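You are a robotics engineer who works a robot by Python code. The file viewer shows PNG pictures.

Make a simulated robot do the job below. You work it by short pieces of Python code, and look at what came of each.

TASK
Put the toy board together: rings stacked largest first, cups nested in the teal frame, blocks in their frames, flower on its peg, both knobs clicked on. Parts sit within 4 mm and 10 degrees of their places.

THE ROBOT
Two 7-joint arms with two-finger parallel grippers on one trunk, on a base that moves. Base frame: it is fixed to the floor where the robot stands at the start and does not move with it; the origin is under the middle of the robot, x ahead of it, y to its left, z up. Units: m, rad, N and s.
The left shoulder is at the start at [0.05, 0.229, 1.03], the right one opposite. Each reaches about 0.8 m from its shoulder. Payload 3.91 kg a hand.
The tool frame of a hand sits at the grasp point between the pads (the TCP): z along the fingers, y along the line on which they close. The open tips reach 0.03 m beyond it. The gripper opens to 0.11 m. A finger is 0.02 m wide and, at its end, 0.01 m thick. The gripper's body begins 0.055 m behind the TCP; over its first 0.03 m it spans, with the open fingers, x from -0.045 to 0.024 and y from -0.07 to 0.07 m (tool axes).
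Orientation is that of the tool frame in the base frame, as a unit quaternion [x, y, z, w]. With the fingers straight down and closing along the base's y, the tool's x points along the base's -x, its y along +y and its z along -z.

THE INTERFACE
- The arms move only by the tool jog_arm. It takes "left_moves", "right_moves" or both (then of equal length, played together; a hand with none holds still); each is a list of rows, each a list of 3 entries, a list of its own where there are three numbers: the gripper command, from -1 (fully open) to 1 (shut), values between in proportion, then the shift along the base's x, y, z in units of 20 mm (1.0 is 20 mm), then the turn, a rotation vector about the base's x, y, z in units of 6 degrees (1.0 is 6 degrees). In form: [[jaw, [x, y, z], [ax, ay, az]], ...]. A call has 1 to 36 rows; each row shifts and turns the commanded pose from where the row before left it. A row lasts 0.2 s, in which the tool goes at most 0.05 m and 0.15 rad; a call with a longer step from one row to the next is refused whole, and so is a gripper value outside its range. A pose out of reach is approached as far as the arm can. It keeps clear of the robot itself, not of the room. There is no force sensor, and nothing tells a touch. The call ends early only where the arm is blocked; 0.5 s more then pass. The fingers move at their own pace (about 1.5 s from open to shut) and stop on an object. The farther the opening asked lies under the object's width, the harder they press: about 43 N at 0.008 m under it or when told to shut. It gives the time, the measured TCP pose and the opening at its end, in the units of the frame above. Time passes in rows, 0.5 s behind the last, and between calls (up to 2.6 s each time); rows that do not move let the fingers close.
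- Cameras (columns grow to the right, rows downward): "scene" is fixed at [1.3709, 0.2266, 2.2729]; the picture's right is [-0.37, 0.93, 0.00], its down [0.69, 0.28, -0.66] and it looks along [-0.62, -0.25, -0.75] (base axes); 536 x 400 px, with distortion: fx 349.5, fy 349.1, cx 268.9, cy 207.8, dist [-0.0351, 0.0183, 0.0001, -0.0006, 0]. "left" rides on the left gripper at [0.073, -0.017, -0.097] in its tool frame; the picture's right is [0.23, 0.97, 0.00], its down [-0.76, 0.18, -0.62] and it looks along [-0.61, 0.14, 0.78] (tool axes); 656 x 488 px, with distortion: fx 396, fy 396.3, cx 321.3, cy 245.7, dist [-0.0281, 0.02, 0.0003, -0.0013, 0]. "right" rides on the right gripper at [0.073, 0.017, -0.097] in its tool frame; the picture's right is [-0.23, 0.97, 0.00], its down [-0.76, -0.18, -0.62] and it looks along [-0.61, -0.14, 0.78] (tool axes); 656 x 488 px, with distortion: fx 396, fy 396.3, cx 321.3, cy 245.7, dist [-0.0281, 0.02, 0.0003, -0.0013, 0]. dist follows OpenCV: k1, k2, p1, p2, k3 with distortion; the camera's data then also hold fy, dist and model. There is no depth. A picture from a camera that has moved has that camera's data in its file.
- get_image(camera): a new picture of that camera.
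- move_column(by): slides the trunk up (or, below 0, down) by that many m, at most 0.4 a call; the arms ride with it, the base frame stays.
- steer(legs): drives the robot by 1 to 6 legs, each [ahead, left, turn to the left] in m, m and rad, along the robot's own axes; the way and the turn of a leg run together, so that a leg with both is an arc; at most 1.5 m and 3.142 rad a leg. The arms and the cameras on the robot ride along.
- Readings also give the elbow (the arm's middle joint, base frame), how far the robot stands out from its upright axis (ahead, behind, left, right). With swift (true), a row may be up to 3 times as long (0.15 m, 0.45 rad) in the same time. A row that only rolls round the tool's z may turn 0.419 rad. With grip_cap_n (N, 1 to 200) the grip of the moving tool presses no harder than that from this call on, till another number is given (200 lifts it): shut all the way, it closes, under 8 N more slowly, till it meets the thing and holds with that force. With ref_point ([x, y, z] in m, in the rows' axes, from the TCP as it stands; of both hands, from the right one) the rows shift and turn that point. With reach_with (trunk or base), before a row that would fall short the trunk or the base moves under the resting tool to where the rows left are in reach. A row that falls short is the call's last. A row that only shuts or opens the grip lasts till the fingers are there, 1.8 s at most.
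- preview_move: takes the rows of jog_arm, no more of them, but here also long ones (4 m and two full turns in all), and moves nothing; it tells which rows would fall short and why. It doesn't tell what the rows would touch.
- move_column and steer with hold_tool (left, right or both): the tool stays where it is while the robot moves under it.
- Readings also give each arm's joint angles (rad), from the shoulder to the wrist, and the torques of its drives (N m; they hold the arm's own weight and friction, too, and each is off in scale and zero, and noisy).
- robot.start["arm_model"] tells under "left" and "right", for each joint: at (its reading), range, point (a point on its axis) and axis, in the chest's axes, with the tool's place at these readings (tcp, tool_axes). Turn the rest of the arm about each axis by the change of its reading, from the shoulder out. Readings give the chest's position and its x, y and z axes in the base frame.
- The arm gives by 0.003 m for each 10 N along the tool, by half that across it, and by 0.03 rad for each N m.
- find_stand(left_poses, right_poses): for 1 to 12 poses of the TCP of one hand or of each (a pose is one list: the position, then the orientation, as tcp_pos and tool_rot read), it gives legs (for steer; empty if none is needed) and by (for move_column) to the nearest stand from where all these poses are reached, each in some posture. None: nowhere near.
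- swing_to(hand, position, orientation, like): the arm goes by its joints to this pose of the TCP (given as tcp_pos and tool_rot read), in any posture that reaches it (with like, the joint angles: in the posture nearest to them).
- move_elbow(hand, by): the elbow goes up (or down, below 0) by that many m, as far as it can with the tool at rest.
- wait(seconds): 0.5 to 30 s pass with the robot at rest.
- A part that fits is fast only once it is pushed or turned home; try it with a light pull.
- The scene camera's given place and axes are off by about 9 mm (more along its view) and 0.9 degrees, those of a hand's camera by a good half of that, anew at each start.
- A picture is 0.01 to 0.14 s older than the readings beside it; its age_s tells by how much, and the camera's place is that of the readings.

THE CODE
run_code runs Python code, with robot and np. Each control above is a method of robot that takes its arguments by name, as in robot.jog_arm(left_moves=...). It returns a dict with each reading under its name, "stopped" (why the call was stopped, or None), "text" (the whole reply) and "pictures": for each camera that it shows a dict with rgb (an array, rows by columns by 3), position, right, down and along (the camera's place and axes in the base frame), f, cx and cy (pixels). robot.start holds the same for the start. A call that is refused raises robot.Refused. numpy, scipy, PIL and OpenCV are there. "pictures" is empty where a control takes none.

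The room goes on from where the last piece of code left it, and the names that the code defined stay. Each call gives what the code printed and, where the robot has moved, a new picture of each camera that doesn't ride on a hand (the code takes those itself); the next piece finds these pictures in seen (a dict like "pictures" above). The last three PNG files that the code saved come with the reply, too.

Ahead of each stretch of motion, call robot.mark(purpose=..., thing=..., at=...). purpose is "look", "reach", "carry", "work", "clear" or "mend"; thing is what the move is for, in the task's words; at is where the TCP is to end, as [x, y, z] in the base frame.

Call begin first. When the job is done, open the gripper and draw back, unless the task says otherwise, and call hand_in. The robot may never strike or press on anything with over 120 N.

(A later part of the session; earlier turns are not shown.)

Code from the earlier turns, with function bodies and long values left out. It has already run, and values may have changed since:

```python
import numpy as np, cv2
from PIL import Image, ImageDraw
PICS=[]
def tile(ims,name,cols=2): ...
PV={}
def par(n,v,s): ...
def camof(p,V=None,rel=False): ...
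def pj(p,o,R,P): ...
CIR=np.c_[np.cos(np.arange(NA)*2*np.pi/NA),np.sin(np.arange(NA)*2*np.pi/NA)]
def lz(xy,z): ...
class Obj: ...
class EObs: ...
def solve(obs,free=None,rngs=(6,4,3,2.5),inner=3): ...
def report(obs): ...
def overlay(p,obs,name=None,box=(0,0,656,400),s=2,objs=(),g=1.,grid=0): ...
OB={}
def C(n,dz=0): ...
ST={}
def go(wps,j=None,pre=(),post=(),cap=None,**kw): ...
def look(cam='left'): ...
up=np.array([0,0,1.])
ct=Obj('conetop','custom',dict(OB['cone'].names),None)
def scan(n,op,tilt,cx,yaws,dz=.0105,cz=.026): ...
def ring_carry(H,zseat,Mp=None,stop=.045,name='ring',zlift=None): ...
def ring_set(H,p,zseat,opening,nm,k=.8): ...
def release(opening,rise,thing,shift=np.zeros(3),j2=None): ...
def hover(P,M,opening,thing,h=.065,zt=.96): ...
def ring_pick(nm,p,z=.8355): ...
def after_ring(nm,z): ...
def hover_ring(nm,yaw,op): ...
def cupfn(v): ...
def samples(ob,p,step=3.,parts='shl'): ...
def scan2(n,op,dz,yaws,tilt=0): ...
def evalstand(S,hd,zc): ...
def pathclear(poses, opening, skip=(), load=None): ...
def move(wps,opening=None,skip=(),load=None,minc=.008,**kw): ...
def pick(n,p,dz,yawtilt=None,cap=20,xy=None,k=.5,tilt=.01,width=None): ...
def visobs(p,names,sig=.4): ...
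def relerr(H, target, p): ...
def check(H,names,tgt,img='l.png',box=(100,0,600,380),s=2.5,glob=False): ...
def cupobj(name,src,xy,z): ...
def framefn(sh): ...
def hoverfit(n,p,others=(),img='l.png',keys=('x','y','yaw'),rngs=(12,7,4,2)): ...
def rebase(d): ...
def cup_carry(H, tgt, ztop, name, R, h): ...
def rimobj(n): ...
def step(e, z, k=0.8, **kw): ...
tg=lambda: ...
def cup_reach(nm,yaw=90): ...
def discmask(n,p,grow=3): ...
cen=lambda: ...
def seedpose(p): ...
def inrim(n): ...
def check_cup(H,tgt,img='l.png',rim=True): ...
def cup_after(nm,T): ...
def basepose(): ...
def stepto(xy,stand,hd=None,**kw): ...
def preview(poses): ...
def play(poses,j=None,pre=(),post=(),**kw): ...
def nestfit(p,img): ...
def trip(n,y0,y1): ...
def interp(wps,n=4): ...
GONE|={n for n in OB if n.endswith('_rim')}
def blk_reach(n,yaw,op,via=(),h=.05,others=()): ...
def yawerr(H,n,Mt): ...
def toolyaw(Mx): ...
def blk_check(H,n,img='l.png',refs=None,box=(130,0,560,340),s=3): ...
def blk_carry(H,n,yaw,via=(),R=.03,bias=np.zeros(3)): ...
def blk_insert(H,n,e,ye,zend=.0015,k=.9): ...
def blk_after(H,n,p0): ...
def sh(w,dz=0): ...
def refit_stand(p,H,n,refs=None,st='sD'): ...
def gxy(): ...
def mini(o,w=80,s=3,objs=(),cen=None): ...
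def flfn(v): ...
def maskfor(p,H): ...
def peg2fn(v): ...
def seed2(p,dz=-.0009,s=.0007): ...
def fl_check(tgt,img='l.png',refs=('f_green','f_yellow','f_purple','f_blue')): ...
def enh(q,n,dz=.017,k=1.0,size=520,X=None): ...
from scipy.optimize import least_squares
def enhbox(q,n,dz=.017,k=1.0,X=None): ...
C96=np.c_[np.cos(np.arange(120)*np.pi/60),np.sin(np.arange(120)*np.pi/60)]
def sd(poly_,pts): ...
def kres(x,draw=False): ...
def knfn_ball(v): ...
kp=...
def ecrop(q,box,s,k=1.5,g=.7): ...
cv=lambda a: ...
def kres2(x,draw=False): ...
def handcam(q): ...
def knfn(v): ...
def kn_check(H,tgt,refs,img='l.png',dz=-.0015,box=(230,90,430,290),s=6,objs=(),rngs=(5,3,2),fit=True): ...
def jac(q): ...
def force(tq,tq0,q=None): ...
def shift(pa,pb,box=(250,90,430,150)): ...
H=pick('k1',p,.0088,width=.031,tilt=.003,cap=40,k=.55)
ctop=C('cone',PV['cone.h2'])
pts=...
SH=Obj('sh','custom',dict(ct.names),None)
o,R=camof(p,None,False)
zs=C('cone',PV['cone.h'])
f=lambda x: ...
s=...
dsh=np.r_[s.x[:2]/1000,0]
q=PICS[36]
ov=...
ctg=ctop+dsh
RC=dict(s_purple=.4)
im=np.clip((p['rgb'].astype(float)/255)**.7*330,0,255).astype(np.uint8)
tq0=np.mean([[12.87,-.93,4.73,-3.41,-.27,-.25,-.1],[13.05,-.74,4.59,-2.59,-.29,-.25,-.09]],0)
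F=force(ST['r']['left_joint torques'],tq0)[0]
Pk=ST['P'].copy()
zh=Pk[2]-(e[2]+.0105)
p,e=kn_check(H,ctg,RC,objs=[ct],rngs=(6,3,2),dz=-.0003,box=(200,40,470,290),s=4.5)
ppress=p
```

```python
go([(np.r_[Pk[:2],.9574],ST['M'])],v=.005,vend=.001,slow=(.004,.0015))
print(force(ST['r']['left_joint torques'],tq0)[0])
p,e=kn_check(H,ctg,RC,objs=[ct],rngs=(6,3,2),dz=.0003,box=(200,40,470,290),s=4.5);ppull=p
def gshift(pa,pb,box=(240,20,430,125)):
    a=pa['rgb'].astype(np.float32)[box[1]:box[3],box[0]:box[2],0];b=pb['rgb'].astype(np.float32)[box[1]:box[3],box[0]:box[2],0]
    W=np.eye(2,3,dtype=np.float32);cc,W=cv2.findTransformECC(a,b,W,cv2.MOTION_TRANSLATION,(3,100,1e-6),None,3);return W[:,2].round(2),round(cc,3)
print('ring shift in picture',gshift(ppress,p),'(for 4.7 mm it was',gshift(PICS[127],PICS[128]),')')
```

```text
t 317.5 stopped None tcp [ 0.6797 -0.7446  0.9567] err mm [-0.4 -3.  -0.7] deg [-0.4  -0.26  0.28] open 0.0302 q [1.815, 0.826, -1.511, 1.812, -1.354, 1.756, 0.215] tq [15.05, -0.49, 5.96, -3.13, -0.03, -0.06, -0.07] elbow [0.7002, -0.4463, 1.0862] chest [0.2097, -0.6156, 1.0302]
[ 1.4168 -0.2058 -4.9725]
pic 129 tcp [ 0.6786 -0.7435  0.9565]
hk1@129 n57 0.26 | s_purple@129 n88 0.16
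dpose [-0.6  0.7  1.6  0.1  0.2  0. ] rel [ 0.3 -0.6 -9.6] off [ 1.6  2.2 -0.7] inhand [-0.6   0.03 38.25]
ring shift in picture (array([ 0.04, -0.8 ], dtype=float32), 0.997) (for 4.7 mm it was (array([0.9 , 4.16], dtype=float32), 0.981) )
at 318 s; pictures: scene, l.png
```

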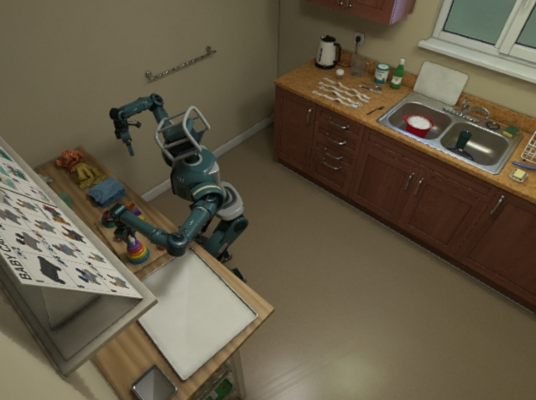

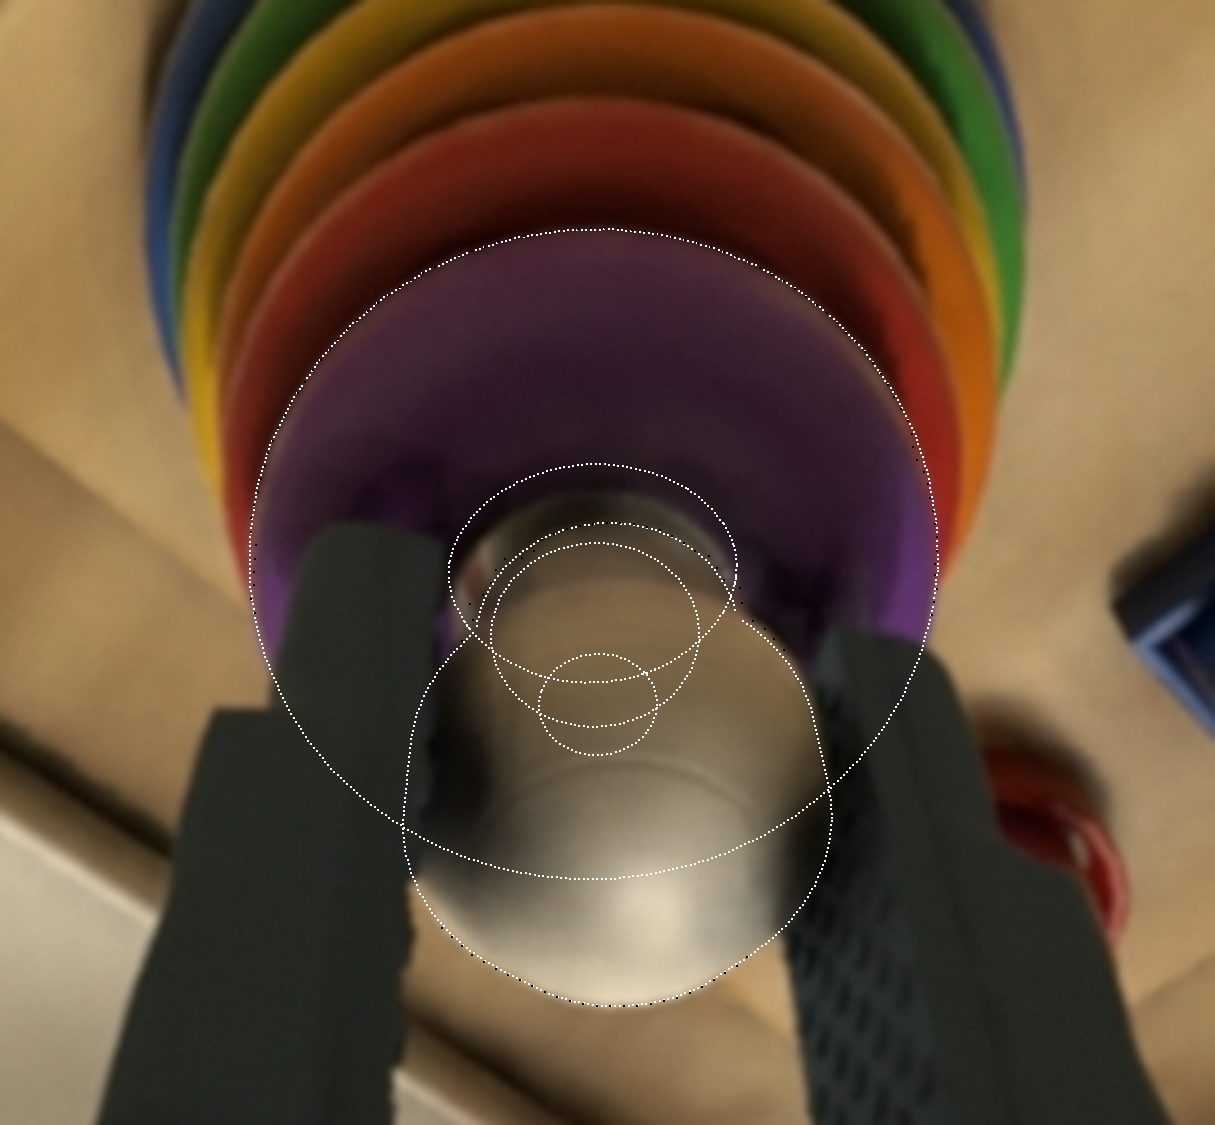

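```python
Pn=np.r_[Pk[:2],.9551];robot.mark(purpose='clear',thing='knob for the ring stack',at=(Pn+up*.07).tolist())
print(preview([(Pn+up*.035,ST['M']),(Pn+up*.07,ST['M'])]))
go([(Pn,ST['M'])],v=.003,vend=.003);print(force(ST['r']['left_joint torques'],tq0)[0])
release(.06,.07,'knob for the ring stack')
p=look();seed2(p,dz=0)
PK1=Obj('p_k1','custom',dict(x=par('p_k1.x',ctg[0],.002),y=par('p_k1.y',ctg[1]-.0004,.002),z=par('p_k1.z',ctg[2]-.0102,.0012),**kp),None);PK1.fn=knfn;OB['p_k1']=PK1
maskfor(p,PK1);nw=[EObs(OB['s_purple'],p,.4,parts='s')];solve(nw,free=lambda m:m.startswith('p%d_'%p['id']),rngs=(7,4,2))
t=[EObs(PK1,p,.5,nomask=True)];solve(t,free=lambda m:m.startswith('p_k1.'),rngs=(4,3,2));report(nw+t);print('knob from stud tip',(C('p_k1')-ctg)*1000)
overlay(p,nw+t,'l.png',box=(0,0,656,340),s=2.4)
```

```text
True
t 317.9 stopped None tcp [ 0.6797 -0.7446  0.9567] err mm [-0.4 -3.   1.6] deg [-0.4  -0.26  0.28] open 0.0302 q [1.815, 0.826, -1.511, 1.81, -1.354, 1.756, 0.213] tq [13.01, -0.77, 5.54, -3.08, -0.36, -0.33, -0.12] elbow [0.7002, -0.4463, 1.0862] chest [0.2096, -0.6155, 1.0305]
[-0.4484  0.1736 -2.0261]
t 319.8 stopped None tcp [ 0.6775 -0.7423  1.0281] err mm [-2.6 -0.7  3. ] deg [0.16 0.01 0.37] open 0.0603 q [1.983, 0.77, -1.524, 1.693, -1.225, 1.862, 0.183] tq [13.02, -1.62, 4.79, -3.57, -0.28, -0.15, -0.07] elbow [0.6874, -0.4587, 1.1253] chest [0.2097, -0.6162, 1.0302]
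pic 130 tcp [ 0.6786 -0.7434  1.0283]
s_purple@130 n95 0.18 | p_k1@130 n69 0.30
knob from stud tip [  0.2291  -0.2674 -10.127 ]
at 320 s; pictures: scene, l.png
```

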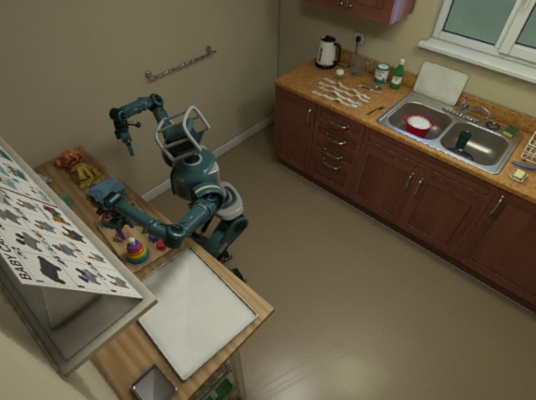

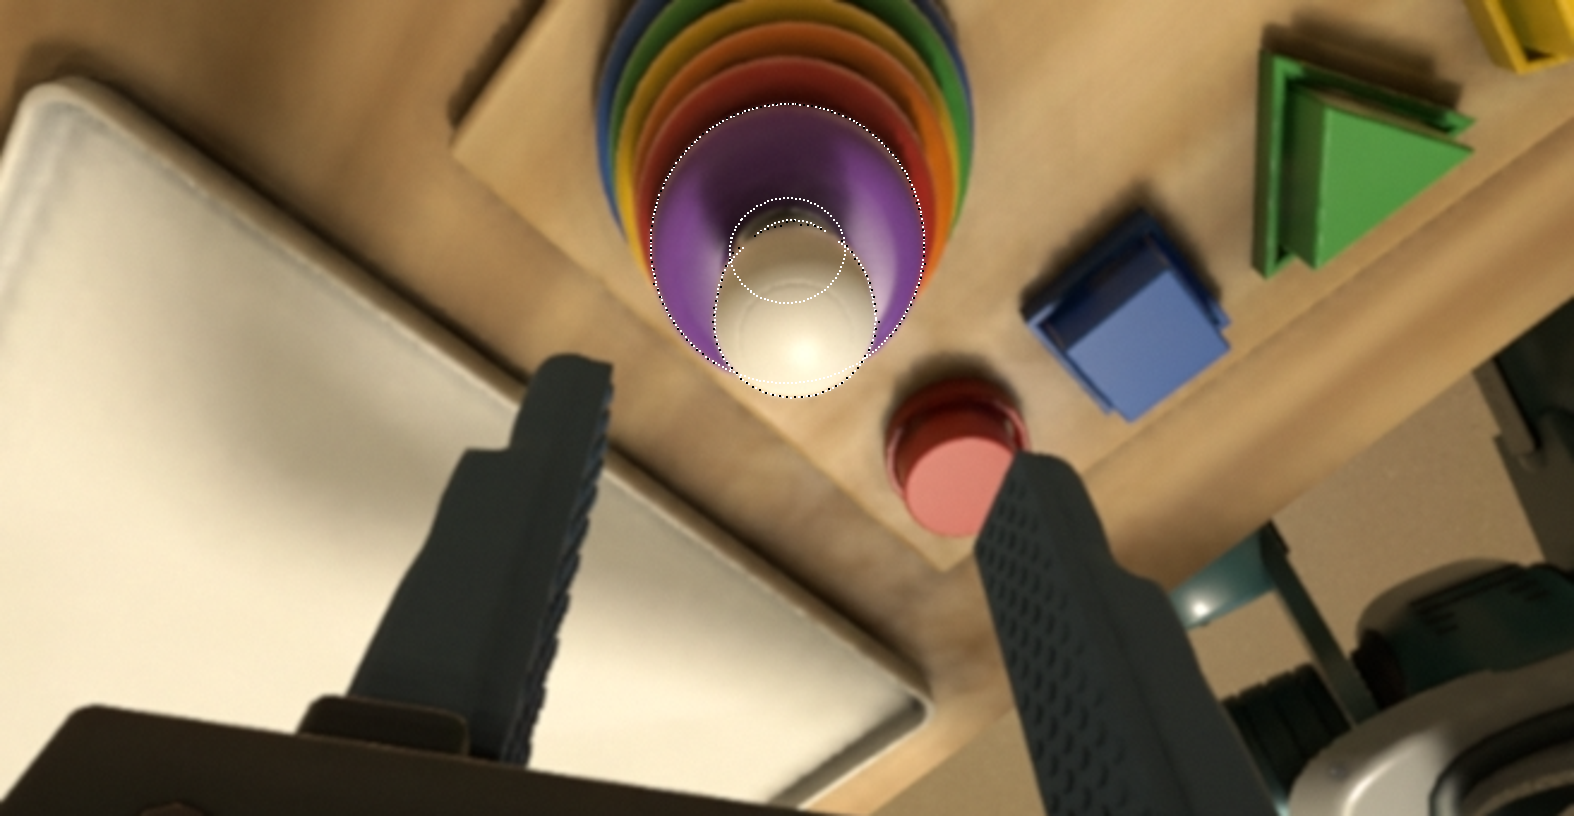

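```python
Pe=np.array([.765,-.53,1.02]);robot.mark(purpose='clear',thing='toy board',at=Pe.tolist())
move([(Pe,ST['M'])],.11,minc=.02)
sc=robot.get_image(camera='scene')['pictures']['scene']['rgb']
Image.fromarray(np.clip((sc/255.)**.8*290,0,255).astype(np.uint8)).crop((75,180,285,390)).resize((1260,1260),Image.BICUBIC).save('a.png')
Image.fromarray(sc).resize((1340,1000),Image.BICUBIC).save('b.png')
s0=robot.start['pictures'].get('scene')
if s0 is not None: Image.fromarray(s0['rgb']).resize((1340,1000),Image.BICUBIC).save('c.png')
```

```text
clear (0.0527, 'p_k1', 1, 9)
t 322.1 stopped None tcp [ 0.7624 -0.5291  1.0215] err mm [-2.6  0.9  1.5] deg [0.08 0.08 0.2 ] open 0.1097 q [2.187, 1.356, -1.679, 1.78, -1.323, 2.023, -0.323] tq [8.34, -5.78, 4.46, -2.9, -0.33, -0.32, -0.05] elbow [0.641, -0.2904, 1.0752] chest [0.2091, -0.6167, 1.027]
at 322 s; pictures: scene, a.png, b.png, c.png
```

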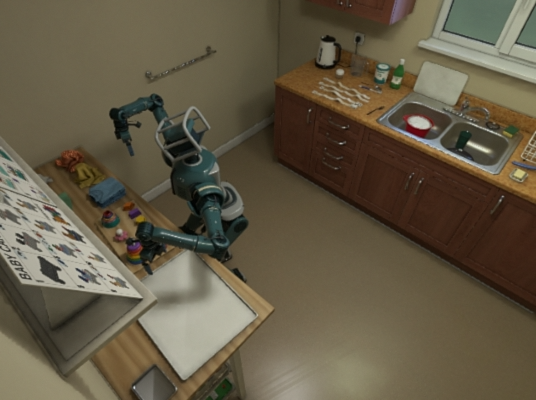

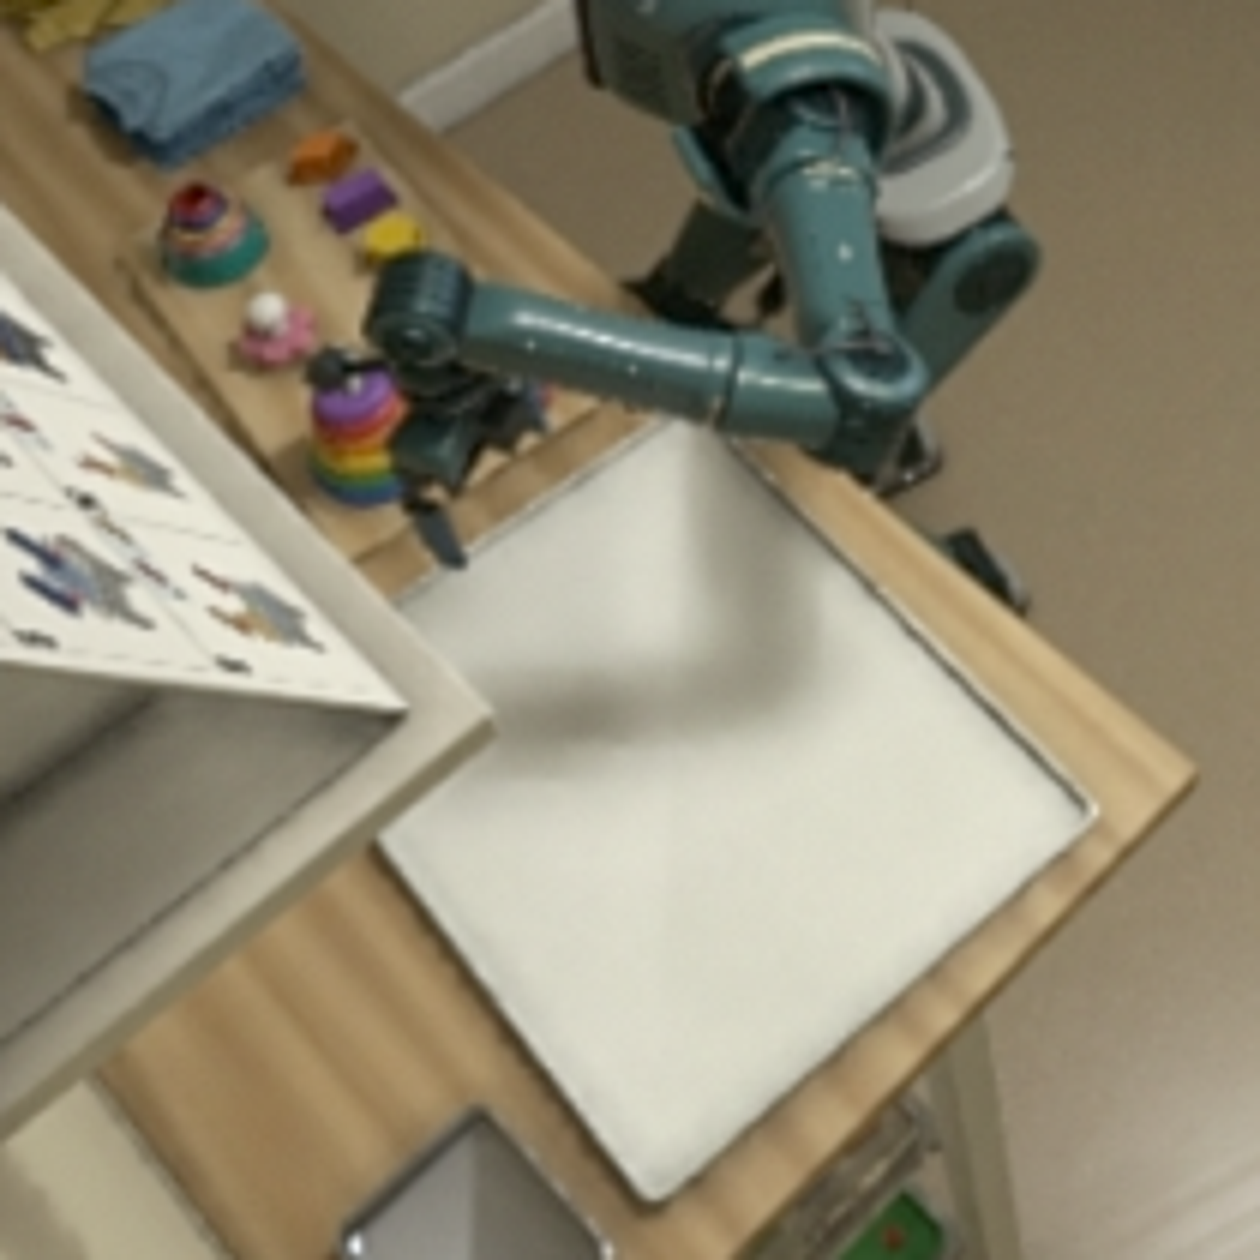

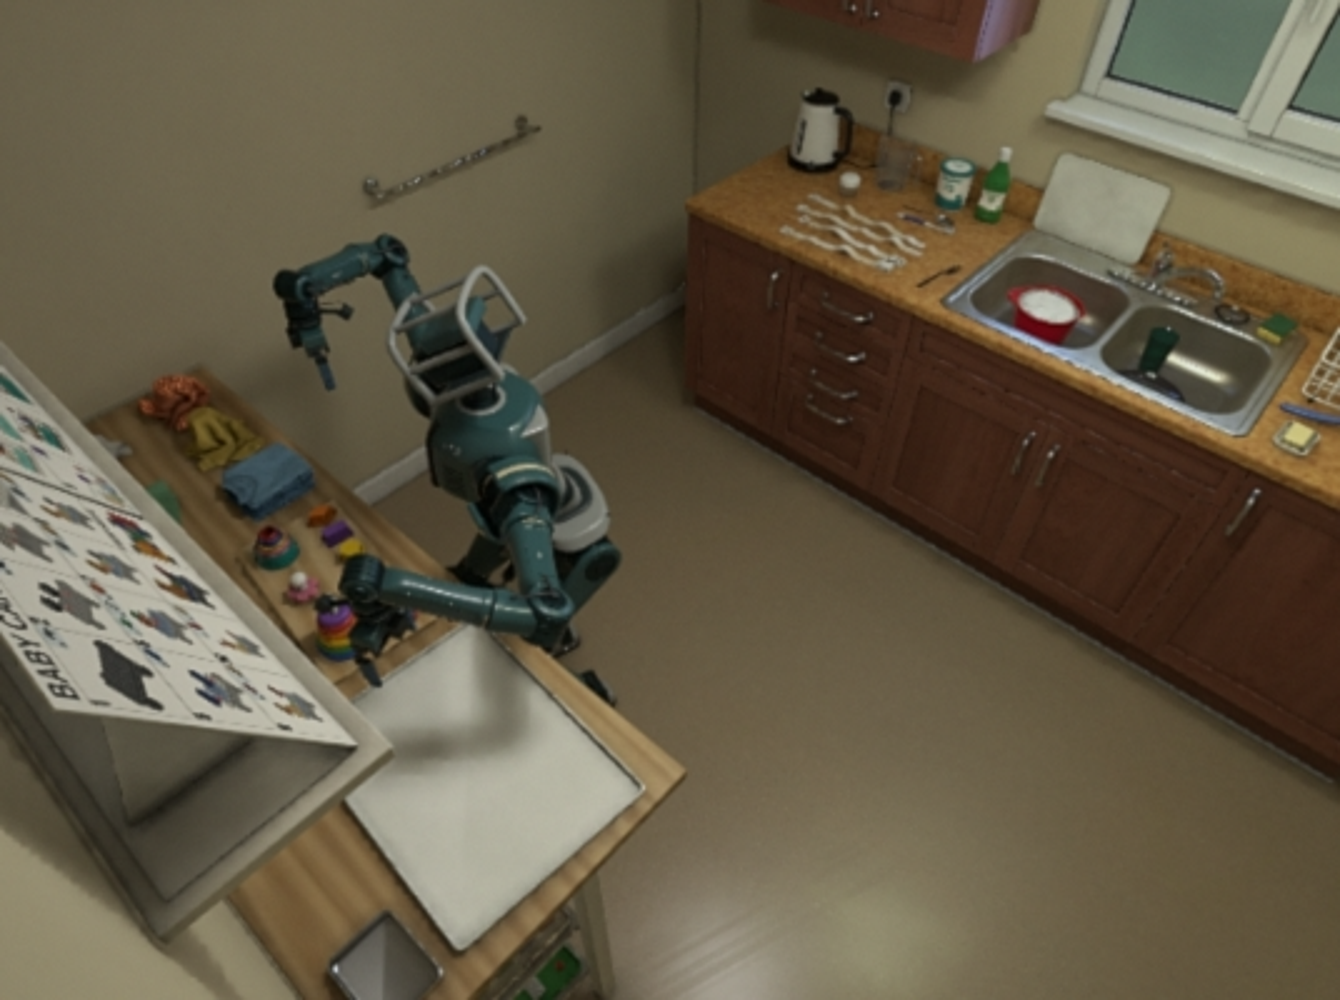

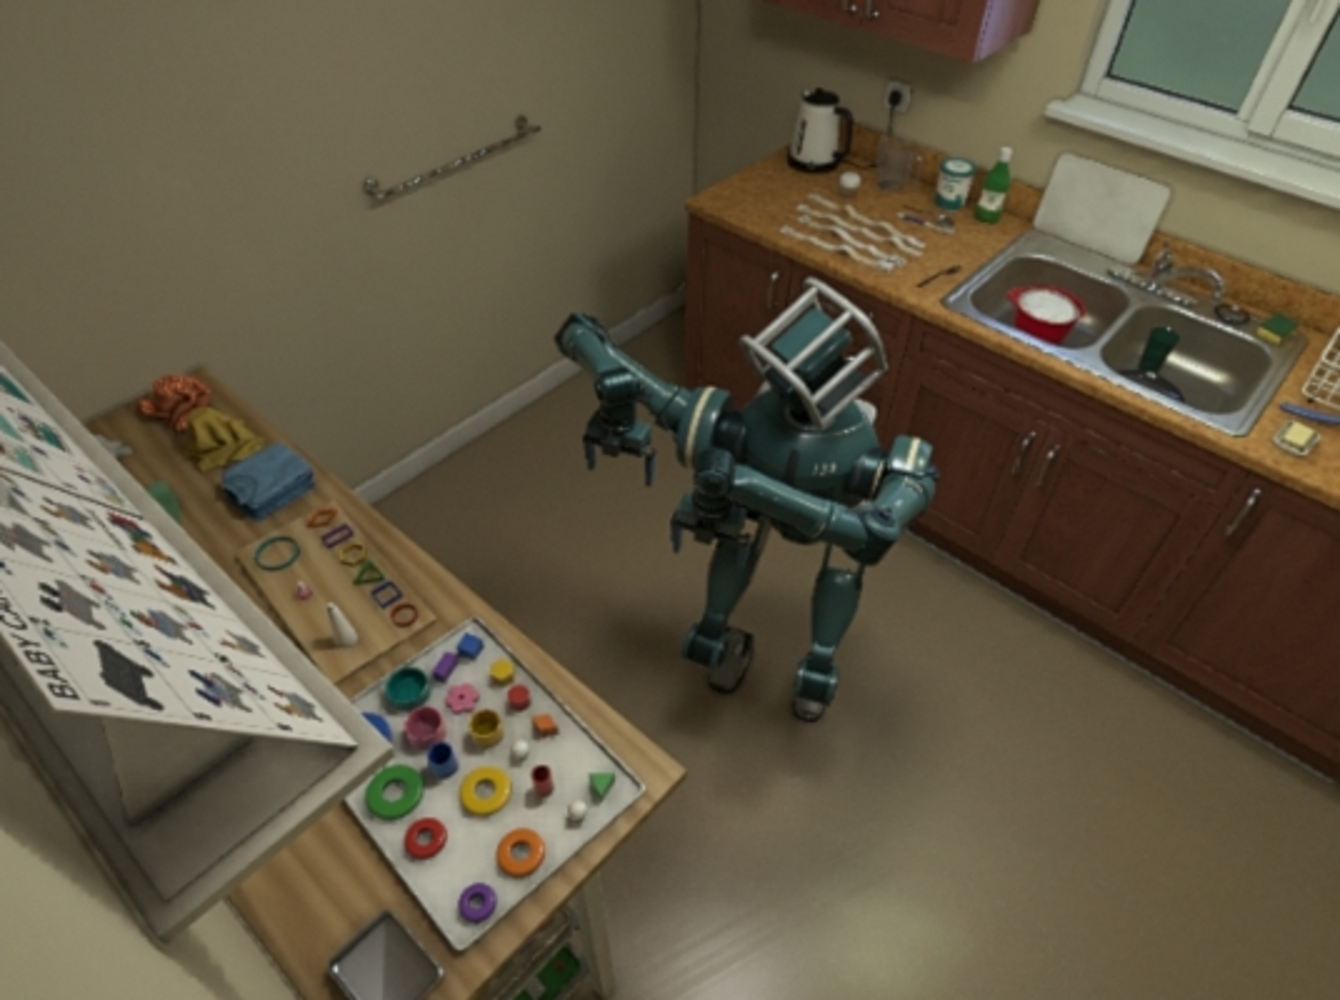

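Request:
hand_in()

```text
Handed in.
```

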